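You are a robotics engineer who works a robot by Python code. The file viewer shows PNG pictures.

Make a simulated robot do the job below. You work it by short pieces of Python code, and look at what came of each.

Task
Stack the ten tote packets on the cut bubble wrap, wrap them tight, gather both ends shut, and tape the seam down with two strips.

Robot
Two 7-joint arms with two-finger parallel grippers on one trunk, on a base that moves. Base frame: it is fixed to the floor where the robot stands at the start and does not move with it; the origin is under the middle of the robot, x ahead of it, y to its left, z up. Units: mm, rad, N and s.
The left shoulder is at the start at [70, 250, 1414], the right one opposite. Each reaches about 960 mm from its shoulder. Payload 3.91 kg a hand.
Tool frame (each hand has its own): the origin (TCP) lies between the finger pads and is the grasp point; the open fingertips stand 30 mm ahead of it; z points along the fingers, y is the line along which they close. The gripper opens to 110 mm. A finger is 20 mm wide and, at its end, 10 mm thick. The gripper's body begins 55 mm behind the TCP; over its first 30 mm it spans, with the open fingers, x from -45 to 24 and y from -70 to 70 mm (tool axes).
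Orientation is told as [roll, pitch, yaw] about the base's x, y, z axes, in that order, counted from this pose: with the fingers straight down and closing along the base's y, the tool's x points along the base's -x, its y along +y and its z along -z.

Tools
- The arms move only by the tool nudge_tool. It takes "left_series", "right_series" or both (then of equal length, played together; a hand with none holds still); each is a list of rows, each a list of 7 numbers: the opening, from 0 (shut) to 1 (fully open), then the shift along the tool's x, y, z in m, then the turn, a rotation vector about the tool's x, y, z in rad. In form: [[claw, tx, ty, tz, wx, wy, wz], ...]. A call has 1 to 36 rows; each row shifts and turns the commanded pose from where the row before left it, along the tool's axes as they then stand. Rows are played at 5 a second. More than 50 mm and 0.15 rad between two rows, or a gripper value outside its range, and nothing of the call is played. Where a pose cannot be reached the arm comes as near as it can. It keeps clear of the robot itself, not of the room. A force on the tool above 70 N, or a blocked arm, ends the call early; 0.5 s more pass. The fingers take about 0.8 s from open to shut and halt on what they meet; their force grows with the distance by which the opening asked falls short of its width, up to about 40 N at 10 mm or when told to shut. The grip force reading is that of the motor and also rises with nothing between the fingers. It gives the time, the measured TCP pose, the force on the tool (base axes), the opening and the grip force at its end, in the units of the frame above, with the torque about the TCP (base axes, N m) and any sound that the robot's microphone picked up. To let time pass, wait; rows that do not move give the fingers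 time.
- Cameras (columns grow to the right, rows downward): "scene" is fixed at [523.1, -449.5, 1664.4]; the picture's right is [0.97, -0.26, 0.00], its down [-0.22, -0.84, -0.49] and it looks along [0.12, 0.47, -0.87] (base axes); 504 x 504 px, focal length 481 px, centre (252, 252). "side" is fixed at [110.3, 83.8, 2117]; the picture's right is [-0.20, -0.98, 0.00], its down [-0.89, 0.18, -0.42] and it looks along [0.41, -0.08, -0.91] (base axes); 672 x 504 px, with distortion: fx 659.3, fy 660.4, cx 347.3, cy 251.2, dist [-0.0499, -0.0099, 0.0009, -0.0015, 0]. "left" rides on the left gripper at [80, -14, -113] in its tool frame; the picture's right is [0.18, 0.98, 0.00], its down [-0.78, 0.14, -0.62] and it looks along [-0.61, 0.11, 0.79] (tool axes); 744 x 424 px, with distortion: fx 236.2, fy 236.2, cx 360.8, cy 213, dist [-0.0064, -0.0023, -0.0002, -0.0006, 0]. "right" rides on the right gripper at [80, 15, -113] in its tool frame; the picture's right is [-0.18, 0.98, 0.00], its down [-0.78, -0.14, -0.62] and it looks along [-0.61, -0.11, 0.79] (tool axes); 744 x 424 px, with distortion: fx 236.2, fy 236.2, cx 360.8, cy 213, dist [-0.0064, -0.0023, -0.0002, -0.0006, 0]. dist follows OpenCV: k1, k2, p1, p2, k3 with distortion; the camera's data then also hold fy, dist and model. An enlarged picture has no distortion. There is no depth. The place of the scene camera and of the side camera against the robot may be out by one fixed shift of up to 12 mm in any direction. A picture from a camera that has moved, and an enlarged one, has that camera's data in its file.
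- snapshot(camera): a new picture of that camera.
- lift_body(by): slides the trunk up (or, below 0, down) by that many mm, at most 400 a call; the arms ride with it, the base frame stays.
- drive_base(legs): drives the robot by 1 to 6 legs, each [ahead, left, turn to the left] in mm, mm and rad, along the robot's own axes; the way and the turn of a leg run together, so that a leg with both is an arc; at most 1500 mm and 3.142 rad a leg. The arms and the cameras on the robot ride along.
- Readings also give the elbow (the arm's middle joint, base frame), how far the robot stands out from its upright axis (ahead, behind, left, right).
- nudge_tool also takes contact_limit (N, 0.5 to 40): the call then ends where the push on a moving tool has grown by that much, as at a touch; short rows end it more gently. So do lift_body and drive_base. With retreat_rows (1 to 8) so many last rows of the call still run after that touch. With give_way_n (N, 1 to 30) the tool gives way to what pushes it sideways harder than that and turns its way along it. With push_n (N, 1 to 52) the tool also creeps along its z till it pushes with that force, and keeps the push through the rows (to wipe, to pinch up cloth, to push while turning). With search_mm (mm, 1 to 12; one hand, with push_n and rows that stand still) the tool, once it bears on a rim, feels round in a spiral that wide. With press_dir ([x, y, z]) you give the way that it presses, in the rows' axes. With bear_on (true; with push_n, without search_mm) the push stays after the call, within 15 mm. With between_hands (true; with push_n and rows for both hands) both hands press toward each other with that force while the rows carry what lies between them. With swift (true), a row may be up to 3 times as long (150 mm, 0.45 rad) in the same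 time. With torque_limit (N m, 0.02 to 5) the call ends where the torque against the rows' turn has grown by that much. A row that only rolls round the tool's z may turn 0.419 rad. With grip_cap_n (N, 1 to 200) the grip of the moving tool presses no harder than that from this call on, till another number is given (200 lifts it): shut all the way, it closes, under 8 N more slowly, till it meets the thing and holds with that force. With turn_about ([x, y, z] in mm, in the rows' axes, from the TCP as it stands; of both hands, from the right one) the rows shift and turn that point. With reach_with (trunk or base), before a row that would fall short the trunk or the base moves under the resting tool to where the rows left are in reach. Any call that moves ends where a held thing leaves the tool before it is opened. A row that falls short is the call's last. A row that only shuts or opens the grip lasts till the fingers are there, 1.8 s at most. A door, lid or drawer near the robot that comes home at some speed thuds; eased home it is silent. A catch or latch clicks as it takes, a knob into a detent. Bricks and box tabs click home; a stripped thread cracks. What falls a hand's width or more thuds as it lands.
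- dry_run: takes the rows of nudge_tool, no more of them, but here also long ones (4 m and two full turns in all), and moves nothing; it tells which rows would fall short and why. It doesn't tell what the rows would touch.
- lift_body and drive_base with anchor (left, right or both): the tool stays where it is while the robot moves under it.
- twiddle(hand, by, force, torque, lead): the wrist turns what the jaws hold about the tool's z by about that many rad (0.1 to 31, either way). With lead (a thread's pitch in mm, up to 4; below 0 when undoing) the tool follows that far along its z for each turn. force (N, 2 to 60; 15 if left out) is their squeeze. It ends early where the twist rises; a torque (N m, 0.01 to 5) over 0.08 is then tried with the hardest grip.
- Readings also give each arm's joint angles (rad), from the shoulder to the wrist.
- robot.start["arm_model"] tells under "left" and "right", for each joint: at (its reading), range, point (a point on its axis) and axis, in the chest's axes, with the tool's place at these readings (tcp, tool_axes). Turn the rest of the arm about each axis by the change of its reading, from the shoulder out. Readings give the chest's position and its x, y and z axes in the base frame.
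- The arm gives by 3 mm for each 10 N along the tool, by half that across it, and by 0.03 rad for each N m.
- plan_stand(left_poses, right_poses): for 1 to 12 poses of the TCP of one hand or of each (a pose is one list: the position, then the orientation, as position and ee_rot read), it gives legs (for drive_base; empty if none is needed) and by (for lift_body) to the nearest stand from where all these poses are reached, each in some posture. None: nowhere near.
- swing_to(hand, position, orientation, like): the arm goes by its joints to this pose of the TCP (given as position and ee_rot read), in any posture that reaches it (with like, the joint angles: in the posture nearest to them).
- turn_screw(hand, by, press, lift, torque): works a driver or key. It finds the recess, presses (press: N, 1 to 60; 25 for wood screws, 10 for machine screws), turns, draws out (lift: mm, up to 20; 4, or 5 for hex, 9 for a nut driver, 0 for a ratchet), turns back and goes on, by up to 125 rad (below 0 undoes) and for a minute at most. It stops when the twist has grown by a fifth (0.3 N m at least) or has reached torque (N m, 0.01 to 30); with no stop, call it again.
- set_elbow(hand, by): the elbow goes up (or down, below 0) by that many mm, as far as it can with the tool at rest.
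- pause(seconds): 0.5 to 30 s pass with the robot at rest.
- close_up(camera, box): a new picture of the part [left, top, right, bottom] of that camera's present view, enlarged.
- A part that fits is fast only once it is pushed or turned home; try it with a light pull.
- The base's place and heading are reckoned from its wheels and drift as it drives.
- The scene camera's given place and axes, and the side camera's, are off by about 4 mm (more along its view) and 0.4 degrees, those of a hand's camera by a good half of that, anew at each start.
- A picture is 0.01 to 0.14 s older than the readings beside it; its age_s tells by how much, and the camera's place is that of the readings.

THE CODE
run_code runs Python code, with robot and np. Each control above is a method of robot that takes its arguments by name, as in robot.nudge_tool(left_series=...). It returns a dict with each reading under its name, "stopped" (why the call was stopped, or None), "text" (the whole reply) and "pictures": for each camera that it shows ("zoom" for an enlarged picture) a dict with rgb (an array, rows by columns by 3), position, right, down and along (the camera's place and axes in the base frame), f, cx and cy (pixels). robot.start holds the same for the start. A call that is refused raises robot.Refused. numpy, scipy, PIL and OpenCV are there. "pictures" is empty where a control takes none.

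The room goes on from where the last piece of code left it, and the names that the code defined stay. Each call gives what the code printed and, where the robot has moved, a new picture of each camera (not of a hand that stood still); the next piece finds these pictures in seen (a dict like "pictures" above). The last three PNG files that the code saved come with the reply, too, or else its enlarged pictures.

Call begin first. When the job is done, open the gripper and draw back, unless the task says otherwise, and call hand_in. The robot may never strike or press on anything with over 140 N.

Request:
begin()

```text
The code runs in /workdir/runs/start0.
t: 0.0
left_position: [407.2, 522.7, 1114.1]
left_ee_rot: [0.0, 0.002, -0.001]
left_force: [0.7, -0.4, 0.0]
left_moment: [-0.02, 0.06, -0.06]
left_width: 109.8
left_grip_force: 0.0
left_joint angles: [-0.192, 1.058, 0.271, 2.019, 1.127, -1.822, 0.272]
left_elbow: [53.5, 599.4, 1222.3]
right_position: [454.4, -209.1, 1074.8]
right_ee_rot: [0.001, 0.002, 0.0]
right_force: [0.3, -0.7, 0.2]
right_moment: [0.0, 0.01, 0.02]
right_width: 110.1
right_grip_force: 0.1
right_joint angles: [0.663, 0.775, -0.915, 2.124, -2.128, 1.817, -2.075]
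right_elbow: [260.8, -518.5, 1189.0]
trunk travel left (down, up): [-849.0, 91.0]
robot x, y, heading: [-2.3, 0.0, -0.001]
stands out: [507.0, 290.0, 682.0, 601.0]
chest position: [3.7, 2.2, 1412.8]
chest axes: [[1.0, 0.0, -0.0025], [0.0, 1.0, -0.0008], [0.0025, 0.0008, 1.0]]
at 0 s; pictures: scene, right, left, side
```

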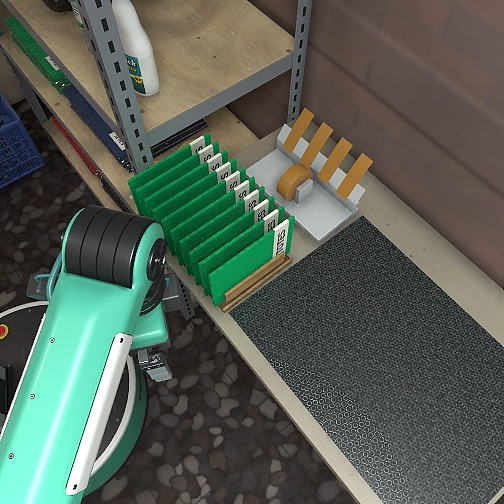

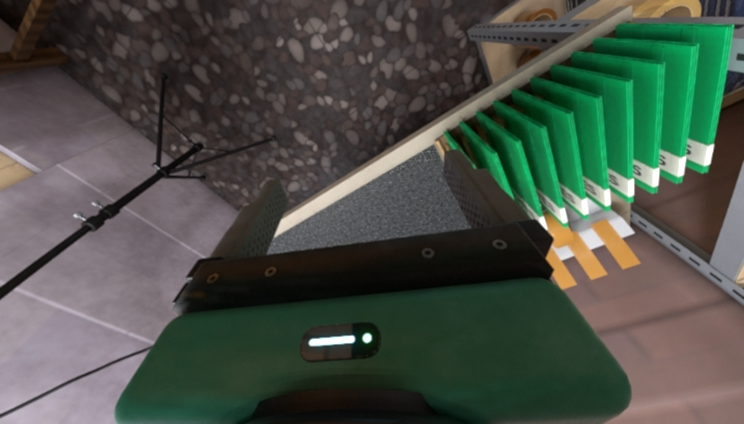

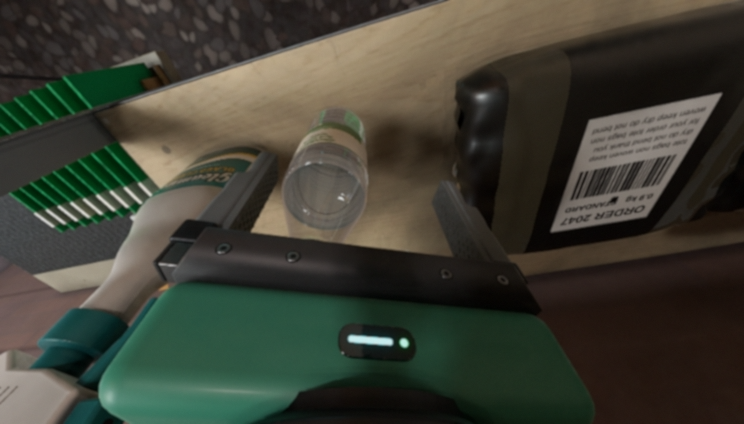

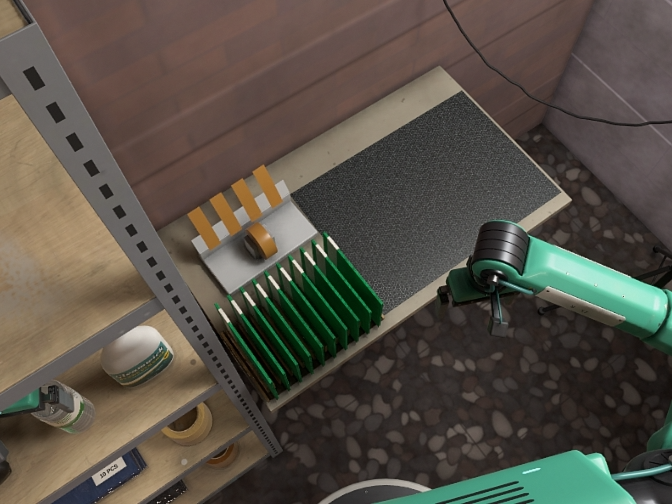

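```python
import json
from PIL import Image
print(robot.start.keys())
for k,v in robot.start.items():
    if k not in('pictures','text'): print(k,v)
for c,p in robot.start['pictures'].items():
    print(c,{k:v for k,v in p.items() if k!='rgb'})
r=robot.close_up(camera='side',box=[170,150,400,420])
Image.fromarray(r['pictures']['zoom']['rgb']).save('a.png')
print(r['text'], r['pictures']['zoom']['rgb'].shape)
r=robot.close_up(camera='scene',box=[120,90,380,350])
Image.fromarray(r['pictures']['zoom']['rgb']).save('b.png')
r=robot.close_up(camera='side',box=[280,50,590,330])
Image.fromarray(r['pictures']['zoom']['rgb']).save('c.png')
```

```text
dict_keys(['stopped', 'text', 't', 'left_position', 'left_ee_rot', 'left_force', 'left_moment', 'left_width', 'left_grip_force', 'left_joint angles', 'left_elbow', 'right_position', 'right_ee_rot', 'right_force', 'right_moment', 'right_width', 'right_grip_force', 'right_joint angles', 'right_elbow', 'trunk travel left (down, up)', 'robot x, y, heading', 'stands out', 'chest position', 'chest axes', 'pictures', 'arm_model'])
stopped None
t 0.0
left_position [407.2, 522.7, 1114.1]
left_ee_rot [0.0, 0.002, -0.001]
left_force [0.7, -0.4, 0.0]
left_moment [-0.02, 0.06, -0.06]
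left_width 109.8
left_grip_force 0.0
left_joint angles [-0.192, 1.058, 0.271, 2.019, 1.127, -1.822, 0.272]
left_elbow [53.5, 599.4, 1222.3]
right_position [454.4, -209.1, 1074.8]
right_ee_rot [0.001, 0.002, 0.0]
right_force [0.3, -0.7, 0.2]
right_moment [0.0, 0.01, 0.02]
right_width 110.1
right_grip_force 0.1
right_joint angles [0.663, 0.775, -0.915, 2.124, -2.128, 1.817, -2.075]
right_elbow [260.8, -518.5, 1189.0]
trunk travel left (down, up) [-849.0, 91.0]
robot x, y, heading [-2.3, 0.0, -0.001]
stands out [507.0, 290.0, 682.0, 601.0]
chest position [3.7, 2.2, 1412.8]
chest axes [[1.0, 0.0, -0.0025], [0.0, 1.0, -0.0008], [0.0025, 0.0008, 1.0]]
arm_model {'left': {'at': [-0.19129, 1.05767, 0.27105, 2.01987, 1.12783, -1.82247, 0.27157], 'range': [[-1.15192, 2.96706], [-0.40143, 2.56563], [-2.56563, 2.56563], [0.03491, 2.51327], [-2.86234, 2.86234], [-2.00713, 2.00713], [-3.00197, 3.00197]], 'point': [[66.5, 173.3, 0.6], [66.5, 248.9, 0.7], [55.4, 353.5, -57.1], [49.4, 600.1, -191.0], [166.7, 586.2, -169.3], [401.2, 520.8, -105.7], [401.4, 520.8, -160.7]], 'axis': [[0.0, -1.0, -0.0008], [0.9822, 0.0002, -0.1876], [0.0921, -0.8716, 0.4816], [0.1055, -0.4723, -0.8751], [-0.932, 0.26, -0.2527], [-0.2682, -0.9634, -0.0021], [-0.0041, -0.001, 1.0]], 'slides': [False, False, False, False, False, False, False], 'tcp': [402.0, 521.0, -295.7], 'tool_axes': [[-1.0, -0.0001, -0.0041], [-0.0001, 1.0, 0.001], [0.0041, 0.001, -1.0]]}, 'right': {'at': [0.66253, 0.77475, -0.91455, 2.12459, -2.12808, 1.81636, -2.07467], 'range': [[-1.15192, 2.96706], [-0.40143, 2.56563], [-2.56563, 2.56563], [0.03491, 2.51327], [-2.86234, 2.86234], [-2.00713, 2.00713], [-3.00197, 3.00197]], 'point': [[66.5, -175.5, 0.4], [66.5, -251.1, 0.3], [119.4, -335.0, -67.3], [259.3, -519.4, -226.1], [330.8, -424.8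, -207.1], [448.3, -211.1, -145.3], [448.6, -211.1, -200.3]], 'axis': [[0.0, -1.0, -0.0008], [-0.7869, 0.0005, -0.6171], [0.441, -0.6991, -0.5629], [0.3601, -0.4367, 0.8244], [0.4673, 0.8493, 0.2458], [-0.8757, 0.4828, -0.0032], [0.0041, 0.0008, -1.0]], 'slides': [False, False, False, False, False, False, False], 'tcp': [449.1, -211.0, -335.3], 'tool_axes': [[-1.0, 0.0, -0.0041], [0.0, 1.0, 0.0008], [0.0041, 0.0008, -1.0]]}}
scene {'position': array([ 523.1, -449.5, 1664.4]), 'right': array([ 0.9667, -0.2558,  0.    ]), 'down': array([-0.2234, -0.8444, -0.487 ]), 'along': array([ 0.1246,  0.4708, -0.8734]), 'f': 481.2, 'cx': 252.0, 'cy': 252.0, 'age_s': 0.102}
right {'position': array([ 373.3, -195.1, 1188.6]), 'right': array([ 0.1796,  0.9837, -0.0019]), 'down': array([ 0.777 , -0.1407,  0.6136]), 'along': array([ 0.6033, -0.1118, -0.7896]), 'f': 236.2, 'cx': 360.8, 'cy': 213.0, 'fy': 236.2, 'dist': array([-0.0064, -0.0023, -0.0002, -0.0006,  0.    ]), 'model': 'radial', 'age_s': 0.133}
left {'position': array([ 327.7,  507.6, 1228.3]), 'right': array([-0.1784,  0.984 , -0.0011]), 'down': array([0.7758, 0.1413, 0.6149]), 'along': array([ 0.6052,  0.1088, -0.7886]), 'f': 236.2, 'cx': 360.8, 'cy': 213.0, 'fy': 236.2, 'dist': array([-0.0064, -0.0023, -0.0002, -0.0006,  0.    ]), 'model': 'radial', 'age_s': 0.102}
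side {'position': array([ 110.3,   83.8, 2117. ]), 'right': array([-0.1996, -0.9799,  0.    ]), 'down': array([-0.8882,  0.1809, -0.4223]), 'along': array([ 0.4138, -0.0843, -0.9065]), 'f': 659.3, 'cx': 347.3, 'cy': 251.2, 'fy': 660.4, 'dist': array([-0.0499, -0.0099,  0.0009, -0.0015,  0.    ]), 'model': 'radial', 'age_s': 0.104}
1.87 times; it has an f, cx and cy of its own (506, 672, 3)
at 0 s; pictures: a.png, b.png, c.png
```

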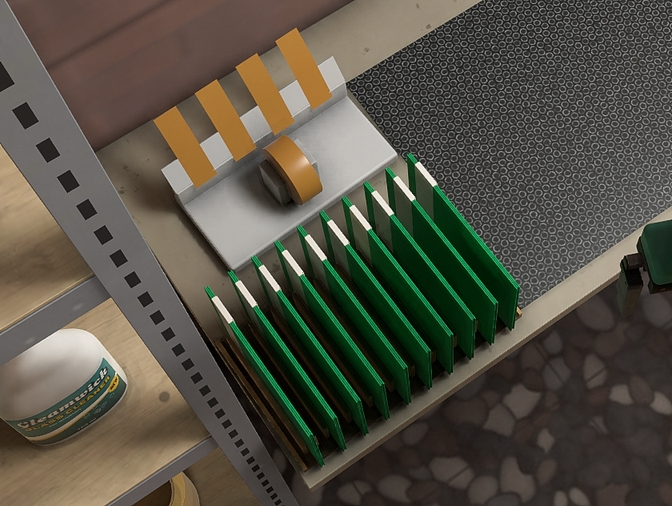

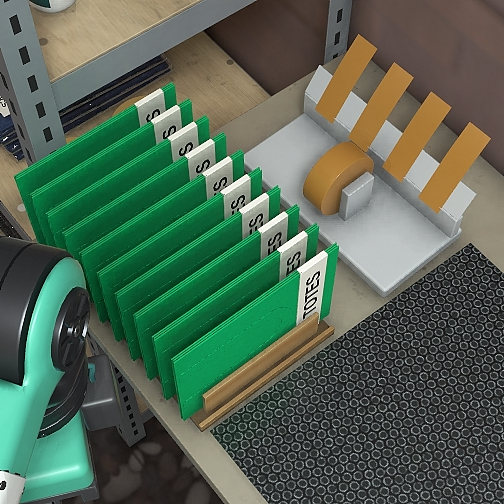

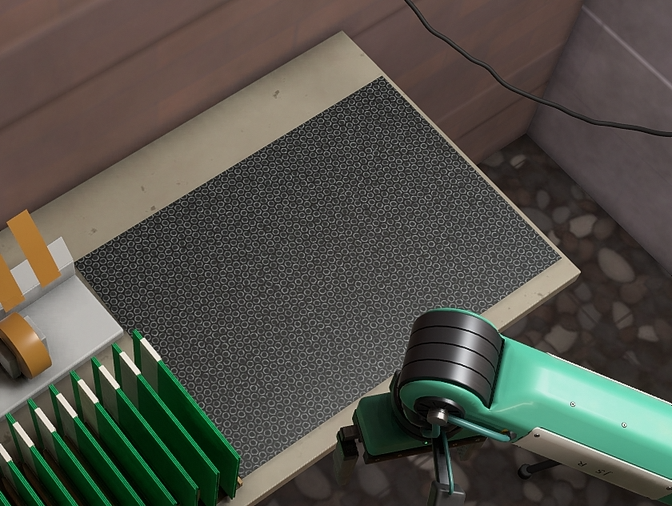

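```python
import cv2
def ray(cam,u,v):
    f=cam['f']; fy=cam.get('fy',f)
    if cam.get('dist') is not None and np.any(cam['dist']):
        K=np.array([[f,0,cam['cx']],[0,fy,cam['cy']],[0,0,1]])
        x,y=cv2.undistortPoints(np.array([[[u,v]]],float),K,np.array(cam['dist'],float))[0,0]
    else:
        x,y=(u-cam['cx'])/f,(v-cam['cy'])/fy
    d=np.array(cam['right'])*x+np.array(cam['down'])*y+np.array(cam['along'])
    return np.array(cam['position'],float),d/np.linalg.norm(d)
def onz(cam,u,v,z):
    o,d=ray(cam,u,v); return o+d*(z-o[2])/d[2]
def tri(*obs):
    A=np.zeros((3,3));b=np.zeros(3);rs=[]
    for cam,u,v in obs:
        o,d=ray(cam,u,v);M=np.eye(3)-np.outer(d,d);A+=M;b+=M@o;rs.append((o,M))
    p=np.linalg.solve(A,b)
    return p,[round(float(np.linalg.norm(M@(p-o))),1) for o,M in rs]
def proj(cam,P):
    P=np.atleast_2d(np.array(P,float))-np.array(cam['position'])
    X=np.stack([P@np.array(cam['right']),P@np.array(cam['down']),P@np.array(cam['along'])],1)
    x=X[:,0]/X[:,2];y=X[:,1]/X[:,2]
    if cam.get('dist') is not None:
        k1,k2,p1,p2,k3=cam['dist'];r2=x*x+y*y;s=1+k1*r2+k2*r2*r2+k3*r2**3
        x,y=x*s+2*p1*x*y+p2*(r2+2*x*x),y*s+p1*(r2+2*y*y)+2*p2*x*y
    return np.stack([x*cam['f']+cam['cx'],y*cam.get('fy',cam['f'])+cam['cy']],1)
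def zoom(cam,box,name=None):
    z=robot.close_up(camera=cam,box=[int(b) for b in box])['pictures']['zoom']
    if name: Image.fromarray(z['rgb']).save(name)
    return z
np.set_printoptions(precision=1,suppress=True)
A=zoom('side',[170,150,400,420]);B=zoom('scene',[120,90,380,350]);C=zoom('side',[280,50,590,330])
print({k:v for k,v in A.items() if k!='rgb'})
pts={'sheetFL':((C,75,262),(B,470,243)),
'p1 top far':((A,412,154),(B,335,245)),
'p1 top near':((A,518,291),(B,173,358)),
'p10 top far':((A,208,287),(B,171,84)),
'p10 top near':((A,317,439),(B,18,177)),
'holder corner':((A,397,160),(B,385,291)),
't1 topR':((A,296,29),(B,490,133)),
't1 topL':((A,275,41),(B,473,121)),
't1 botR':((A,331,97),(B,438,214)),
't1 botL':((A,312,109),(B,420,202)),
't4 topL':((A,153,119),(B,360,34)),
't4 botL':((A,197,187),(B,316,112)),
'rail top R':((A,333,56),(B,476,195)),
'rail top L':((A,161,169),(B,320,65)),
}
for k,o in pts.items(): print(k,*tri(*o))
```

```text
{'position': array([ 110.3,   83.8, 2117. ]), 'right': array([-0.2, -1. ,  0. ]), 'down': array([-0.9,  0.2, -0.4]), 'along': array([ 0.4, -0.1, -0.9]), 'f': 1230.2, 'cx': 452.7, 'cy': 189.4, 'age_s': 0.104}
sheetFL [908.1  60.7 763. ] [6.4, 6.4]
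p1 top far [718.5   8.3 909.8] [5.8, 5.8]
p1 top near [541.  -69.6 906.3] [6.8, 6.8]
p10 top far [608.2 246.4 912.9] [7.0, 7.0]
p10 top near [430.5 161.9 913.4] [10.8, 10.8]
holder corner [787.9  19.7 769.5] [9.4, 9.4]
t1 topR [918.7 109.6 894. ] [9.4, 9.4]
t1 topL [912.3 136.3 885.3] [9.0, 9.0]
t1 botR [870.   83.9 802.1] [6.9, 6.9]
t1 botL [859.8 109.1 796.4] [5.6, 5.6]
t4 topL [833.7 286.4 889.4] [8.2, 8.2]
t4 botL [779.1 258.1 806.4] [6.9, 6.9]
rail top R [902.4  72.3 842.1] [6.7, 6.7]
rail top L [790.5 290.8 847.8] [7.9, 7.9]
at 0 s; pictures: 005_zoom.png, 006_zoom.png, 007_zoom.png
```

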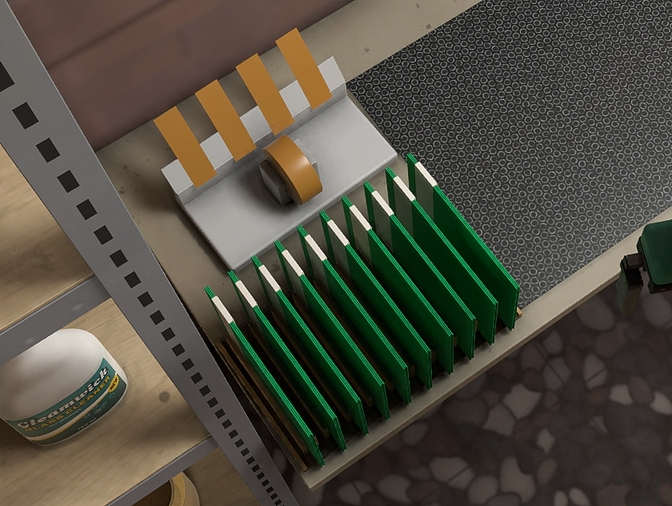

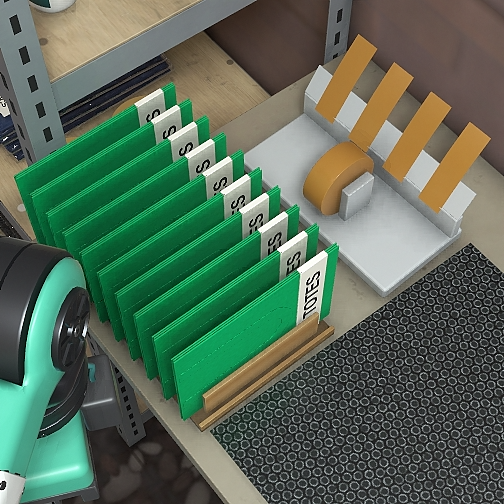

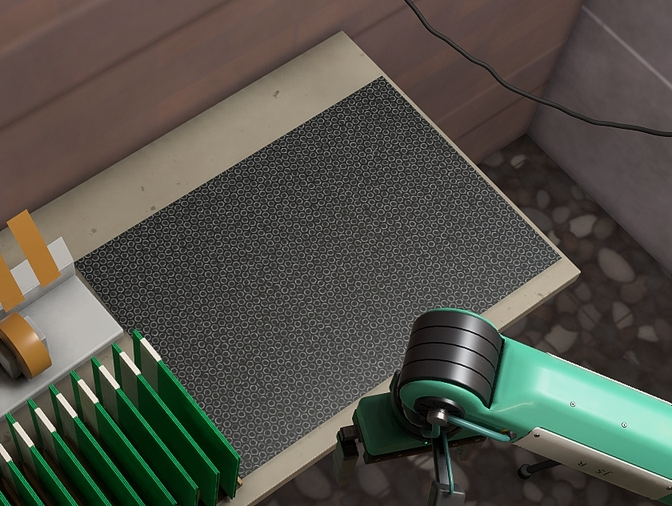

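```python
S=robot.start['pictures']
for n,(u,v) in dict(FL=(75,262),FR=(381,75),NR=(561,259),NL=(246,476),tabFR=(343,31),tabNR=(580,272)).items(): print(n,onz(C,u,v,760))
print('tabNL',onz(A,310,489,760))
print('scene NL',onz(B,211,430,760),'FL',onz(B,470,243,760))
def ortho(cam,z,xr,yr,s=1.0):
    xs=np.arange(xr[1],xr[0],-1/s);ys=np.arange(yr[1],yr[0],-1/s)
    Y,X=np.meshgrid(ys,xs)
    P=np.stack([X.ravel(),Y.ravel(),np.full(X.size,z)],1)
    uv=proj(cam,P).reshape(*X.shape,2).astype(np.float32)
    return cv2.remap(cam['rgb'],uv[...,0],uv[...,1],cv2.INTER_LINEAR)
Image.fromarray(ortho(S['side'],760,(0,1400),(-900,900),0.6)).save('a.png')
zoom('side',[0,0,336,504],'b.png');
zoom('side',[400,100,672,504],'c.png');
```

```text
FL [902.6  59.4 760. ]
FR [1119.6 -421.7  760. ]
NR [ 778.4 -573.1  760. ]
NL [565.4 -95.5 760. ]
tabFR [1208.1 -389.   760. ]
tabNR [ 754.6 -591.1  760. ]
tabNL [406.9 182.5 760. ]
scene NL [571.8 -83.4 760. ] FL [916.2  65.6 760. ]
at 0 s; pictures: a.png, b.png, c.png
```

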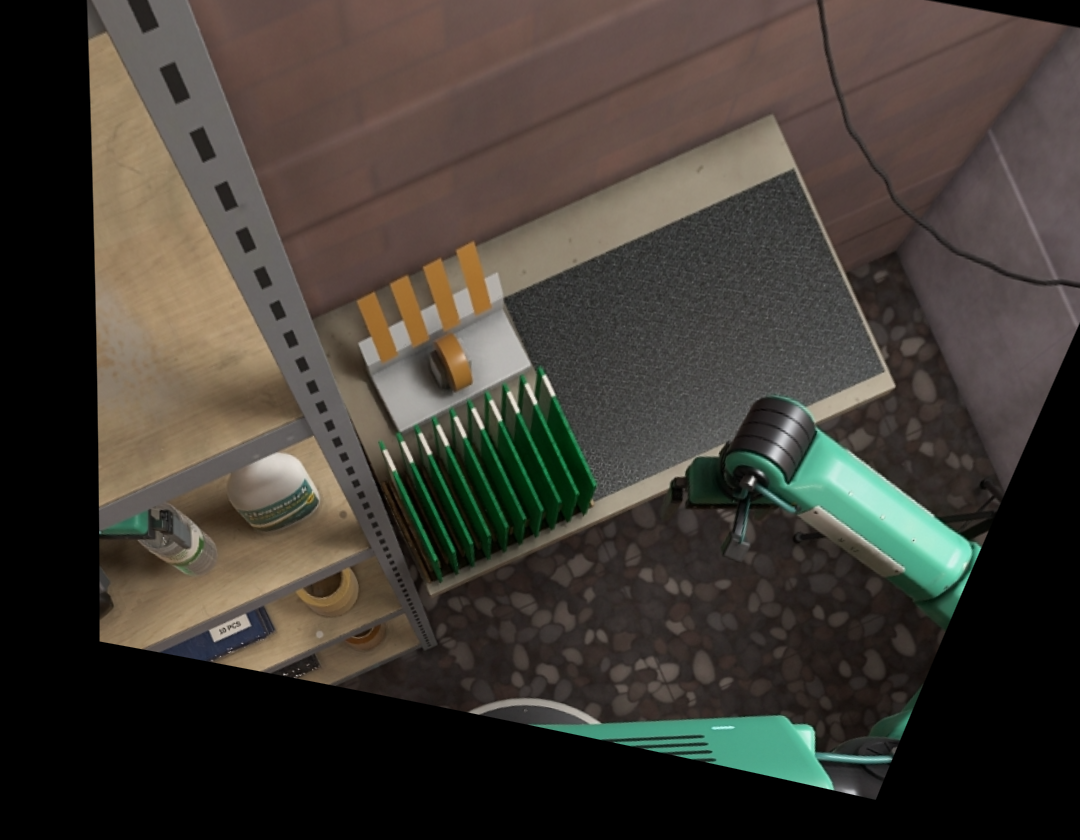

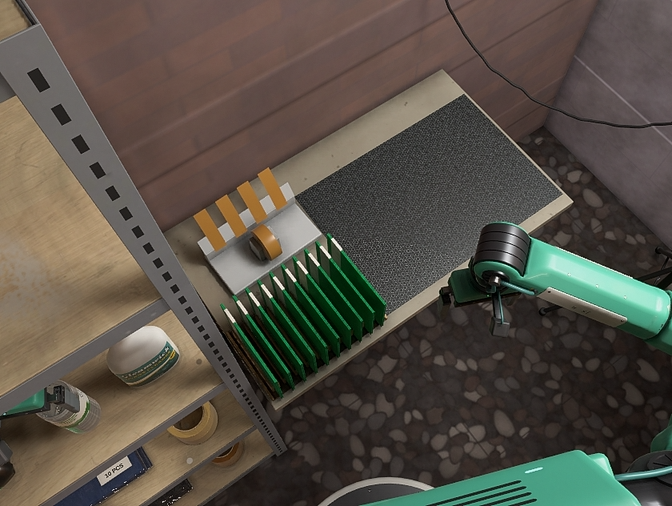

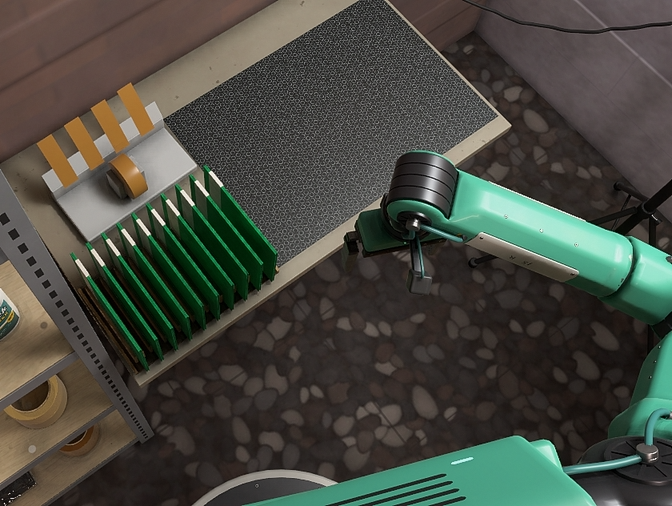

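```python
TH=np.radians(24.2)
U=np.array([np.cos(TH),np.sin(TH),0]);V=np.array([-np.sin(TH),np.cos(TH),0]);Z=np.array([0,0,1.])
RT=np.stack([U,V,Z],1)
def T(p): return RT.T@np.array(p,float)   # base->table
def Bs(p): return RT@np.array(p,float)
R=S['right'];L=S['left'];SD=S['side'];SC=S['scene']
for n,(u,v) in dict(f1=(163,76),f2=(272,139),f3=(204,176),hub=(197,150),wall1=(50,45),wall2=(250,215),wall3=(120,110)).items(): print('R',n,T(onz(R,u,v,0)))
for n,(u,v) in dict(corner=(543,125),wall=(672,240),foot=(543,311),foot2=(660,250),post=(280,452)).items(): print('S',n,T(onz(SD,u,v,0)))
# shelf things
print('bottle top',*[T(tri((L,325,198),(SD,60,400))[0])],tri((L,325,198),(SD,60,400))[1])
print('shelf corner',T(tri((SC,150,143),(SD,225,375))[0]),tri((SC,150,143),(SD,225,375))[1])
print('left tcp',T(robot.start['left_position']),'elbow',T(robot.start['left_elbow']))
print('right tcp',T(robot.start['right_position']),'elbow',T(robot.start['right_elbow']))
zoom('side',[0,270,260,504],'a.png');zoom('scene',[0,0,220,220],'b.png');zoom('right',[0,0,400,424],'c.png')
```

```text
R f1 [ -106.9 -1142.5     0. ]
R f2 [ 365.8 -959.6    0. ]
R f3 [  294.1 -1442.3     0. ]
R hub [  180.6 -1332.5     0. ]
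R wall1 [ -447.7 -1423.2     0. ]
R wall2 [  630.4 -1453.2     0. ]
R wall3 [ -150.6 -1454.9     0. ]
S corner [  930.2 -1486.4     0. ]
S wall [  285.  -1527.2     0. ]
S foot [ 362.5 -956.6    0. ]
S foot2 [  283.4 -1460.8     0. ]
S post [498.7  27.4   0. ]
bottle top [ 592.9  274.9 1074.6] [8.1, 8.1]
shelf corner [539.5  35.3 903.2] [18.2, 18.2]
left tcp [ 585.7  309.8 1114.1] elbow [ 294.5  524.8 1222.3]
right tcp [ 328.8 -377.  1074.8] elbow [  25.3 -579.8 1189. ]
at 0 s; pictures: a.png, b.png, c.png
```

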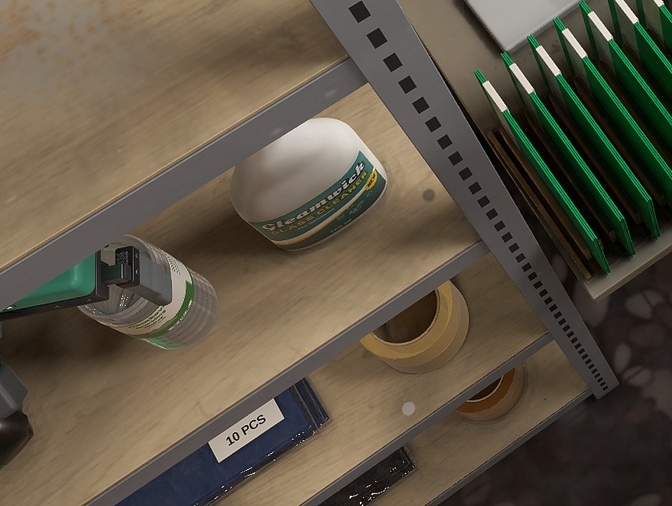

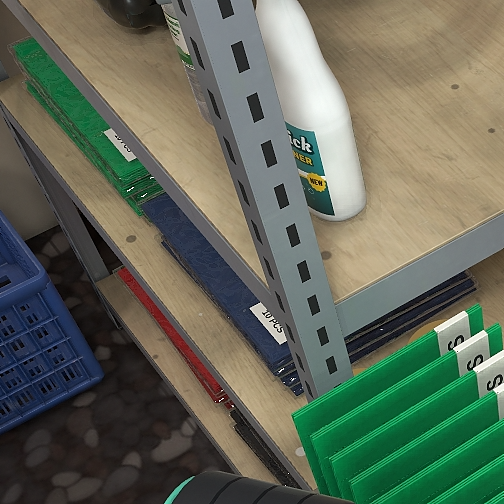

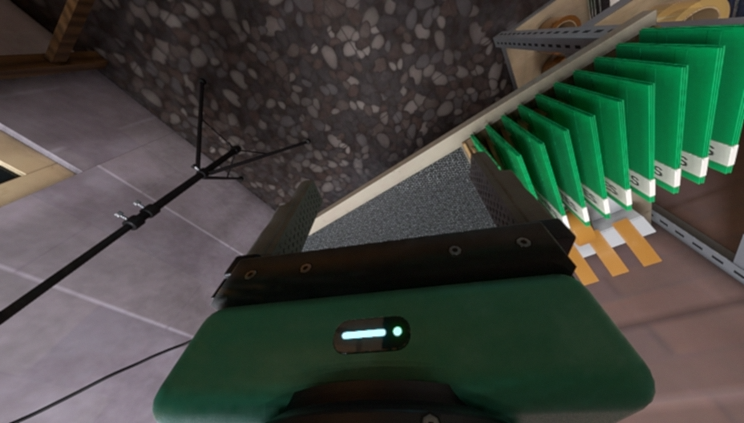

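```python
from scipy.spatial.transform import Rotation as Rot, Slerp
R0=np.diag([-1.,1,-1])
def e2R(e): return Rot.from_euler('xyz',e).as_matrix()@R0
def R2e(Rm): return Rot.from_matrix(Rm@R0).as_euler('xyz')
ST=dict(robot.start)
CL={'left':1.0,'right':1.0}
def upd(r):
    global ST
    for k,v in r.items():
        if k not in('pictures',): ST[k]=v
    return r
def pose(h):  # in table frame
    return T(ST[h+'_position']), RT.T@e2R(ST[h+'_ee_rot'])
def ori(z,y=None,x=None):
    z=np.array(z,float);z/=np.linalg.norm(z)
    if y is not None:
        y=np.array(y,float);y-=z*(y@z);y/=np.linalg.norm(y);x=np.cross(y,z)
    else:
        x=np.array(x,float);x-=z*(x@z);x/=np.linalg.norm(x);y=np.cross(z,x)
    return np.stack([x,y,z],1)
def rot(ax,deg): 
    ax=np.array(ax,float);return Rot.from_rotvec(ax/np.linalg.norm(ax)*np.radians(deg)).as_matrix()
DOWN=ori([0,0,-1],y=[0,1,0])
def nrows(p0,R0_,p1,R1,step,rstep):
    return max(1,int(np.ceil(max(np.linalg.norm(np.array(p1)-p0)/step,Rot.from_matrix(R0_.T@R1).magnitude()/rstep))))
def interp(p0,Ra,p1,Rb,n):
    rv=Rot.from_matrix(Ra.T@Rb).as_rotvec()
    return [(p0+(np.array(p1,float)-p0)*(i/n),Ra@Rot.from_rotvec(rv*i/n).as_matrix()) for i in range(1,n+1)]
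def torows(p,Rm,seq):
    rows=[]
    for q,Q,c in seq:
        rows.append([float(c)]+list(map(float,Rm.T@(q-p)/1000))+list(map(float,Rot.from_matrix(Rm.T@Q).as_rotvec())))
        p,Rm=q,Q
    return rows
def plan(h,wps,step=35,rstep=0.11,start=None):
    p,Rm=start if start is not None else pose(h);c=CL[h];seq=[]
    for w in wps:
        q=np.array(w[0],float) if w[0] is not None else p
        Q=w[1] if len(w)>1 and w[1] is not None else Rm
        c1=w[2] if len(w)>2 and w[2] is not None else c
        n=nrows(p,Rm,q,Q,step,rstep)
        if len(w)>3: n=max(n,w[3])
        for i,(a,b) in enumerate(interp(p,Rm,q,Q,n)): seq.append((a,b,c+(c1-c)*(i+1)/n))
        p,Rm,c=q,Q,c1
    return seq
def show(h=None):
    for k in ([h] if h else ['left','right']):
        p,Rm=pose(k)
        print(k,'p',p,'z',np.round(Rm[:,2],2).tolist(),'y',np.round(Rm[:,1],2).tolist(),'w',ST[k+'_width'],'g',ST[k+'_grip_force'],'F',T(ST[k+'_force']),'elb',T(ST[k+'_elbow']),'q',np.round(ST[k+'_joint angles'],2).tolist())
def play(seqs,**kw):
    n=max(len(s) for s in seqs.values())
    rows={}
    for h,s in seqs.items():
        s=s+[s[-1]]*(n-len(s)); rows[h]=torows(*pose(h),s)
    for i in range(0,n,36):
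        r=upd(robot.nudge_tool(**{h+'_series':rw[i:i+36] for h,rw in rows.items()},**kw))
        for h in rows: CL[h]=rows[h][i:i+36][-1][0]
        if r['stopped']: print('STOPPED',r['stopped']);break
        extra=[l for l in r['text'].split('\n') if not any(l.startswith(k) for k in ('t:','left_','right_','trunk','robot x','stands','chest','at '))]
        if extra: print('MSG',extra)
    return r
def go(h,*wps,step=35,rstep=0.11,**kw):
    return play({h:plan(h,wps,step,rstep)},**kw)
def dry(h,*wps):
    s=plan(h,wps,1e4,3.0)
    r=robot.dry_run(**{h+'_series':torows(*pose(h),s)});print(r['text']);return r
def onu(cam,u,v,uu):
    o,d=ray(cam,u,v);o=T(o);d=T(d);return o+d*(uu-o[0])/d[0]
def onv(cam,u,v,vv):
    o,d=ray(cam,u,v);o=T(o);d=T(d);return o+d*(vv-o[1])/d[1]
for n,(u,v) in dict(upper_top=(160,298),upper_bot=(165,316),mid=(222,381),posttopL=(0,45),posttopR=(35,27),postmidR=(228,365)).items(): print(n,onu(SD,u,v,498))
p,Rm=pose('left')
dry('left',(p+[-300,0,8],))
```

```text
upper_top [ 498.    49.  1372.9]
upper_bot [ 498.    57.  1320.9]
mid [498.   45.8 954.4]
posttopL [ 498.    39.6 1802.5]
posttopR [ 498.    15.4 1802.9]
postmidR [ 498.    22.2 1011.4]
left hand would fall short: row 1 (row 1: joint 4 at its end (1 is at the shoulder); short by 112.0 mm and 0.0 rad; the last pose is in reach with the trunk moved by -350.0 mm; with reach_with the robot looks for a place from which the rows are in reach)
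at 0 s; pictures: scene, side
```

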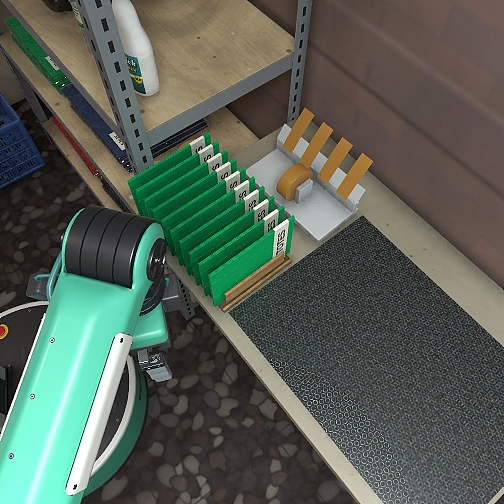

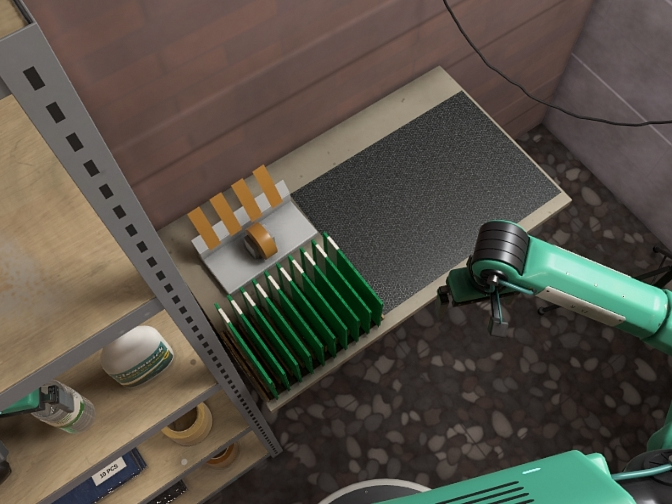

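```python
Rv=ori([0.55,0.78,-0.3],x=[0,0,-1])
dry('right',([360,-250,1130],ori([0.3,0.4,-0.85],x=[-0.6,-0.7,-0.5])),([370,-90,1180],Rv))
```

```text
every row is in reach
at 0 s; pictures: scene, side
```

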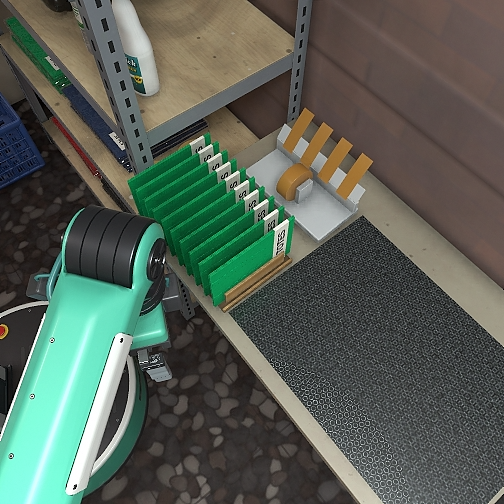

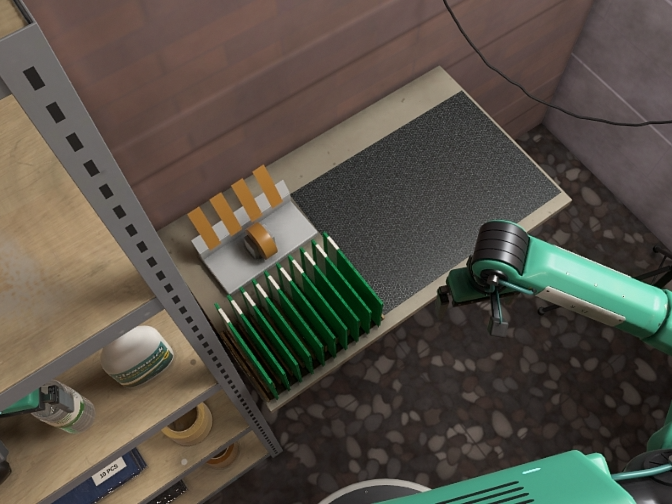

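```python
r=go('right',([360,-250,1130],ori([0.3,0.4,-0.85],x=[-0.6,-0.7,-0.5])),([370,-90,1180],Rv))
show();print(r['text'])
```

```text
MSG ["right joints allow a turn about the tool's z of: [4.538, -0.524]"]
left p [ 585.9  310.3 1113.7] z [-0.0, -0.0, -1.0] y [0.41, 0.91, -0.0] w 109.8 g 0.0 F [ 0.  -0.7  0.2] elb [ 291.8  526.4 1224.8] q [-0.19, 1.06, 0.27, 2.02, 1.13, -1.82, 0.27]
right p [ 368.5  -89.4 1180.8] z [0.55, 0.78, -0.3] y [-0.82, 0.57, -0.0] w 110.1 g 0.0 F [0.6 0.1 0.1] elb [  87.2 -562.7 1187. ] q [0.8, 0.65, -1.37, 2.31, -2.54, 0.51, -2.81]
t: 4.6
left_position: [407.2, 523.2, 1113.7]
left_ee_rot: [-0.002, 0.002, -0.001]
left_force: [0.3, -0.6, 0.2]
left_moment: [-0.03, -0.04, -0.05]
left_width: 109.8
left_grip_force: 0.0
left_joint angles: [-0.19, 1.058, 0.269, 2.018, 1.127, -1.822, 0.272]
left_elbow: [50.4, 599.8, 1224.8]
right_position: [372.8, 69.5, 1180.8]
right_ee_rot: [-0.007, -1.263, 1.388]
right_force: [0.5, 0.3, 0.1]
right_moment: [0.01, 0.05, -0.03]
right_width: 110.1
right_grip_force: 0.0
right_joint angles: [0.798, 0.649, -1.372, 2.314, -2.539, 0.508, -2.813]
right_elbow: [310.2, -477.5, 1187.0]
right joints allow a turn about the tool's z of: [4.538, -0.524]
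trunk travel left (down, up): [-849.0, 91.0]
robot x, y, heading: [-2.3, 0.0, -0.001]
stands out: [456.0, 290.0, 683.0, 548.0]
chest position: [2.7, 3.1, 1414.3]
chest axes: [[1.0, 0.0, -0.0024], [0.0, 1.0, -0.0014], [0.0024, 0.0014, 1.0]]
at 5 s; pictures: scene, right, side
```

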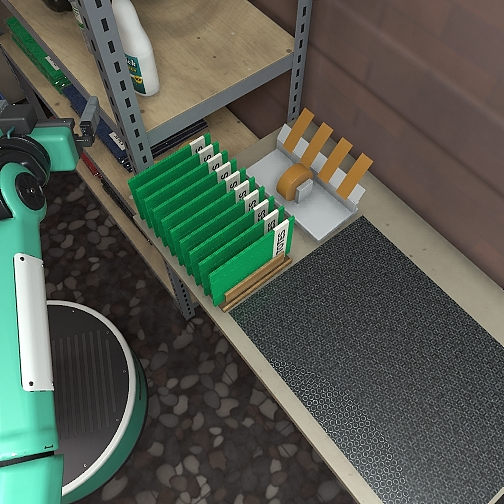

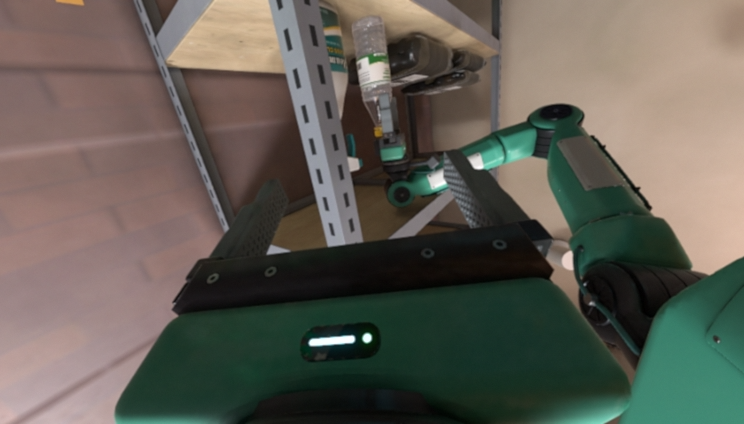

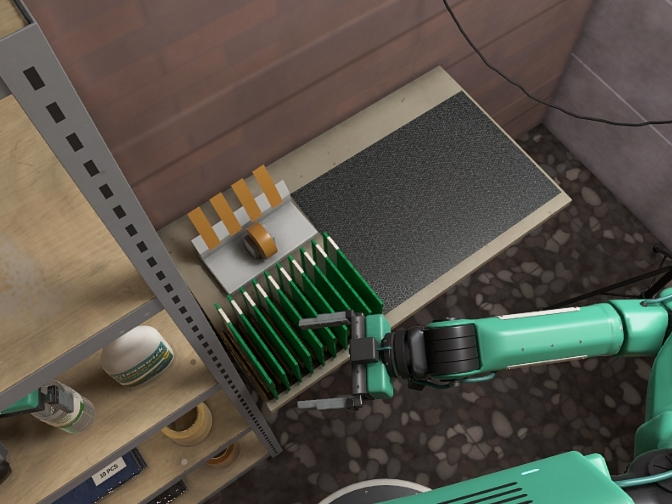

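```python
Zr=zoom('right',[330,60,490,250])
Image.fromarray(np.rot90(Zr['rgb'],2)).resize((1488,848)).save('a.png')
R=seen['right']
print(T(R['position']))
print('wrist px',proj(R,Bs([586,310,1307])), 'tcp',proj(R,Bs([586,310,1114])))
for uu in (480,498,520,540):
    print(uu,'beam',onu(R,392,237,uu),onu(R,445,195,uu),onu(R,415,234,uu),' side',onu(SD,160,298,uu),onu(SD,165,316,uu))
zoom('right',[250,0,520,260],'b.png');
```

```text
[ 281.1 -189.4 1139.8]
wrist px [[398.8 190.7]] tcp [[389.  108.9]]
480 beam [ 480.    98.8 1316.1] [ 480.   340.1 1323.6] [ 480.   176.5 1348. ]  side [ 480.    48.1 1409.8] [ 480.    55.7 1360.4]
498 beam [ 498.   124.9 1332.1] [ 498.   388.  1340.3] [ 498.   209.6 1366.9]  side [ 498.    49.  1372.9] [ 498.    57.  1320.9]
520 beam [ 520.   156.7 1351.6] [ 520.   446.6 1360.6] [ 520.   250.1 1389.9]  side [ 520.    50.1 1327.8] [ 520.    58.6 1272.7]
540 beam [ 540.   185.7 1369.3] [ 540.   499.8 1379.1] [ 540.   286.9 1410.9]  side [ 540.    51.1 1286.8] [ 540.    60.  1228.8]
at 5 s; pictures: a.png, b.png
```

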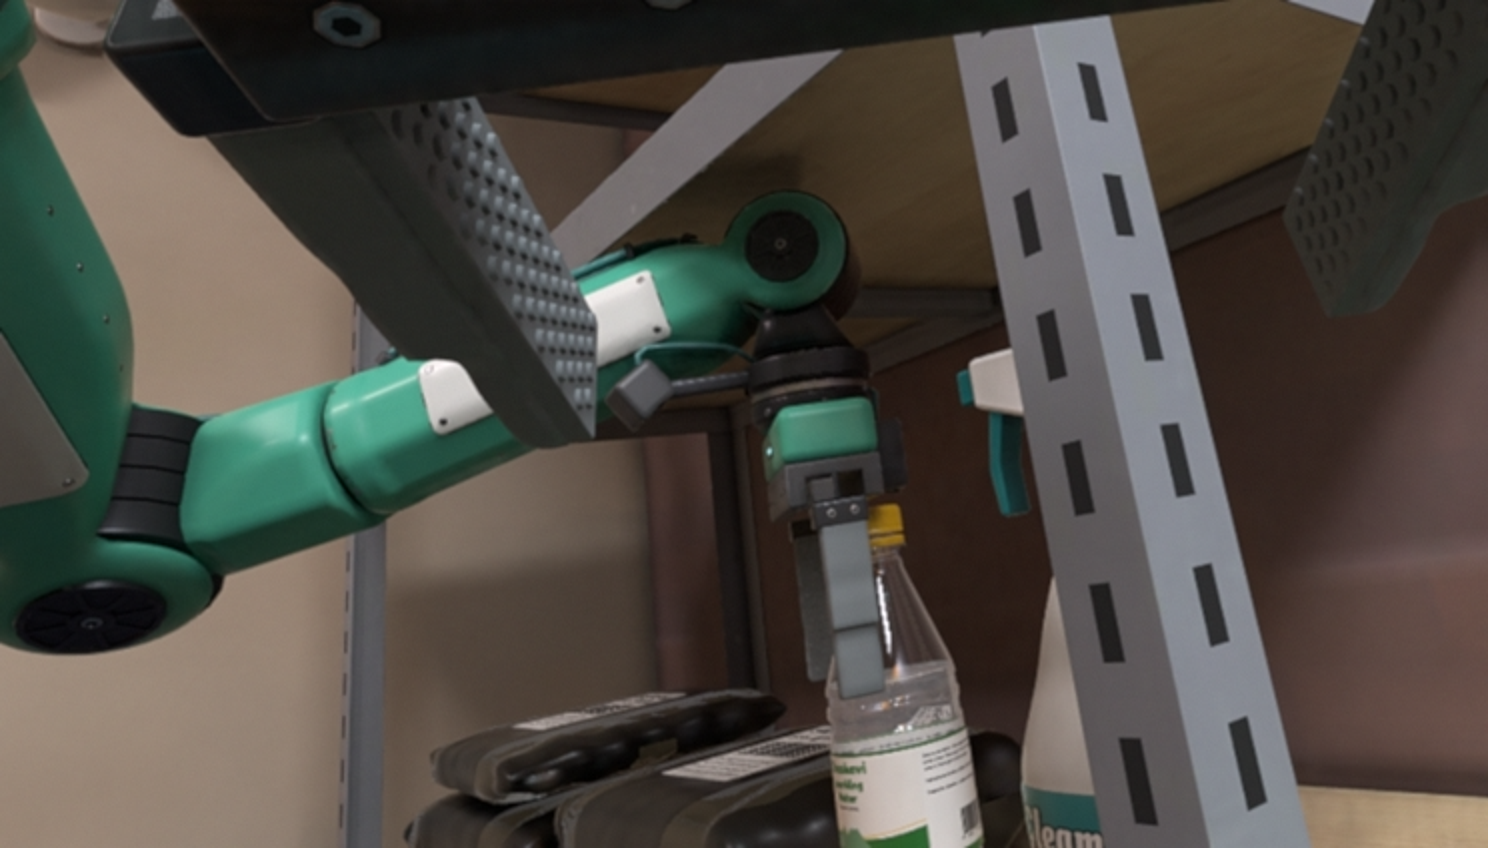

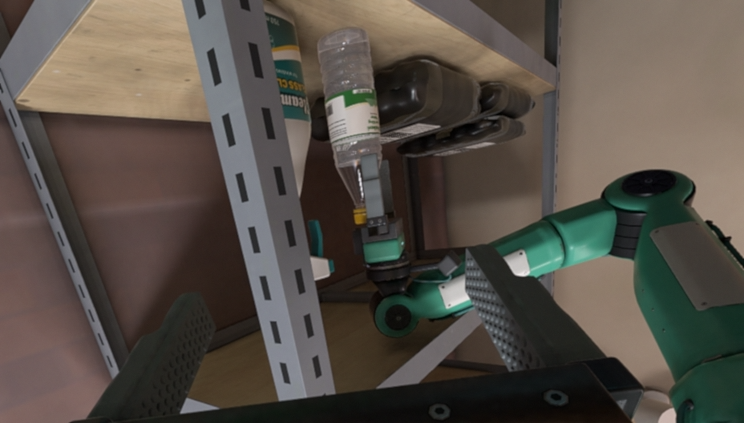

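```python
def zr(x,y): return (Zr,744-x/2,424-y/2)
L=robot.snapshot(camera='left')['pictures']['left']
for n,a,b in [('label c1',zr(663,775),(L,589,118)),('label c1b',zr(663,775),(L,549,233)),('bottle bot',(R,368,22),(L,342,122))]:
    p,e=tri(a,b);print(n,T(p),e)
for vv in (300,330): print('cap',onv(*zr(885,505),vv))
for vv in (400,450): print('pack top',onv(*zr(700,750),vv))
print('shelf lvl',onu(R,445,15,498),onu(R,495,45,498))
print('beam',onu(*zr(840,50),498),onu(*zr(610,250),498),onu(*zr(725,65),498))
print('post',onu(*zr(955,35),498),onu(*zr(1035,28),498),onu(*zr(1210,845),498))
```

```text
label c1 [ 579.8  484.1 1048.8] [16.9, 16.9]
label c1b [ 582.2  424.  1090.9] [56.3, 56.3]
bottle bot [588.3 285.  949.9] [5.5, 5.5]
cap [ 617.5  300.  1169.6]
cap [ 638.2  330.  1171.4]
pack top [ 547.8  400.  1065.3]
pack top [ 570.4  450.  1059. ]
shelf lvl [498.  443.  944.2] [498.  970.7 939.5]
beam [ 498.   114.1 1331.1] [ 498.   359.  1328.3] [ 498.   207.5 1370.1]
post [ 498.    46.5 1302.9] [ 498.     9.8 1286.4] [ 498.    10.5 1064.7]
at 5 s; pictures: none, as the robot has not moved
```

```python
p,Rm=pose('left')
r=go('left',(p+[-20,0,-15],),(p+[-45,-8,-32],None,0.7),step=10,contact_limit=8)
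show('left')
Zr=zoom('right',[330,60,490,250])
Image.fromarray(np.rot90(Zr['rgb'],2)).resize((1488,848)).save('a.png')
```

```text
STOPPED stopped in row 3 (left hand): the force on the tool changed by as much as was asked; the commanded pose now lies on the row's line, as far along as the tool got
left p [ 576.1  310.9 1109.4] z [0.0, -0.0, -1.0] y [0.41, 0.91, -0.0] w 109.8 g 0.1 F [-1.3  0.3  3.7] elb [ 287.2  534.4 1234.6] q [-0.26, 1.08, 0.29, 2.04, 1.15, -1.77, 0.29]
at 6 s; pictures: scene, left, side, a.png
```

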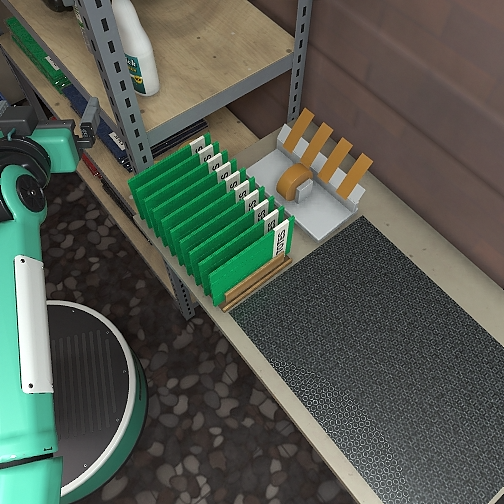

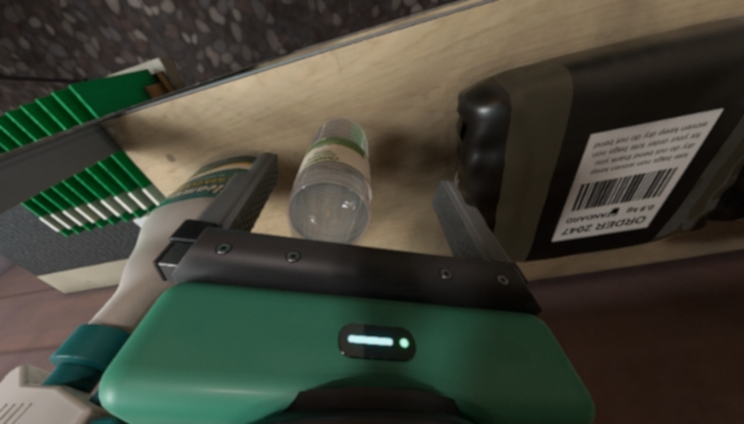

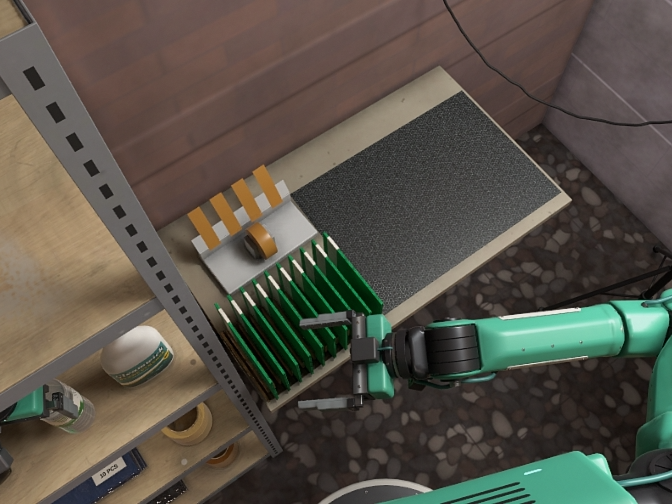

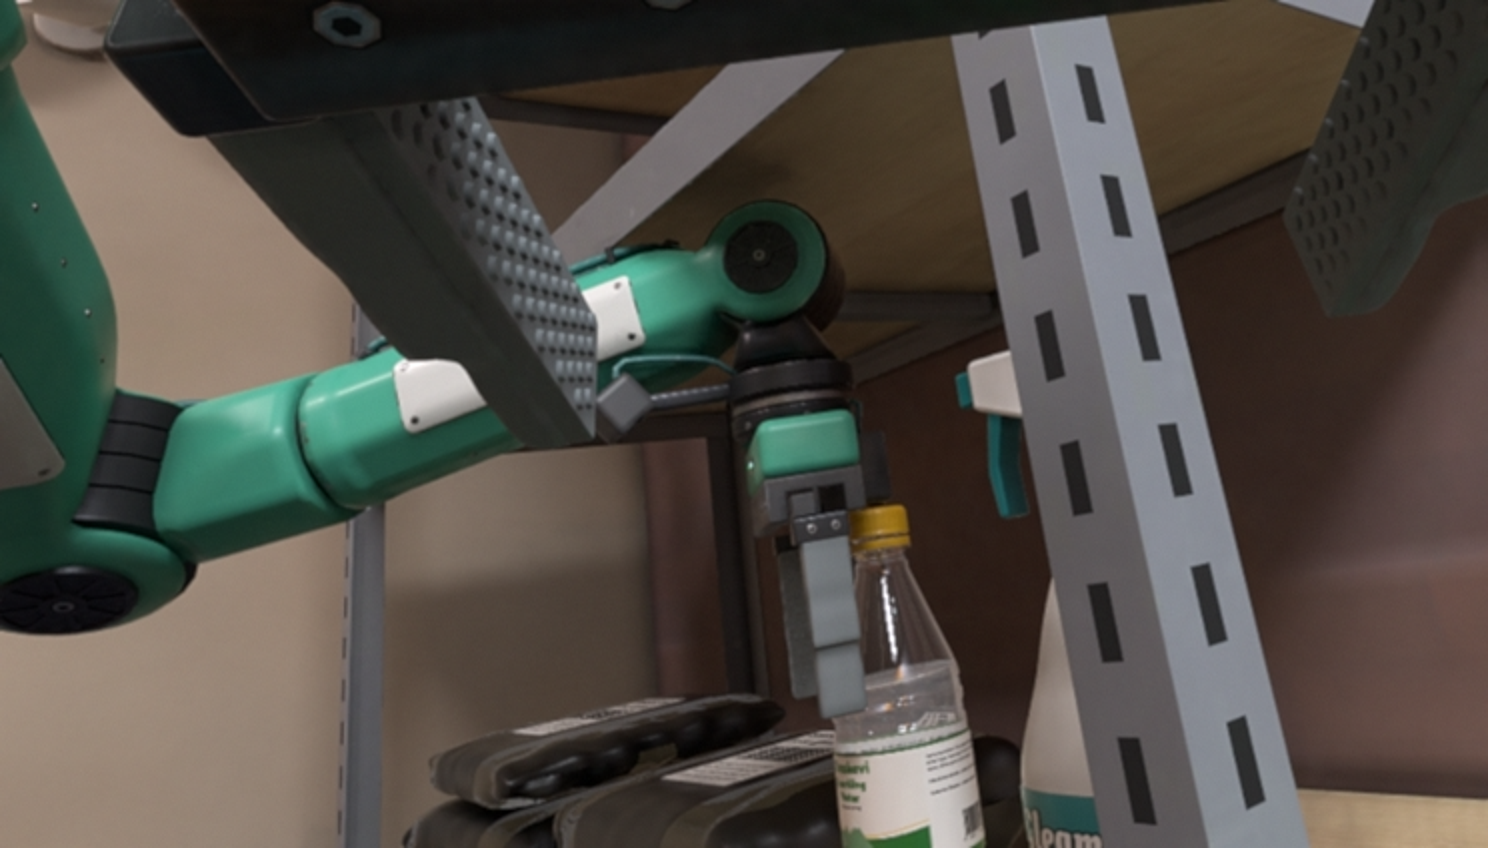

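```python
p,Rm=pose('left')
CL['left']=1.0
r=go('left',(p+[0,0,3],),(p+[-24,4,3],),step=8,contact_limit=8)
show('left')
Zr=zoom('right',[330,60,490,250])
Image.fromarray(np.rot90(Zr['rgb'],2)).resize((1488,848)).save('a.png')
```

```text
MSG ["left joints allow a turn about the tool's z of: [3.316, -2.793]"]
left p [ 549.5  314.6 1111.2] z [-0.0, -0.0, -1.0] y [0.41, 0.91, -0.0] w 109.8 g 0.1 F [ 0.1 -0.5 -0.9] elb [ 265.1  551.8 1242.6] q [-0.4, 1.09, 0.39, 2.12, 1.17, -1.74, 0.32]
at 8 s; pictures: scene, left, side, a.png
```

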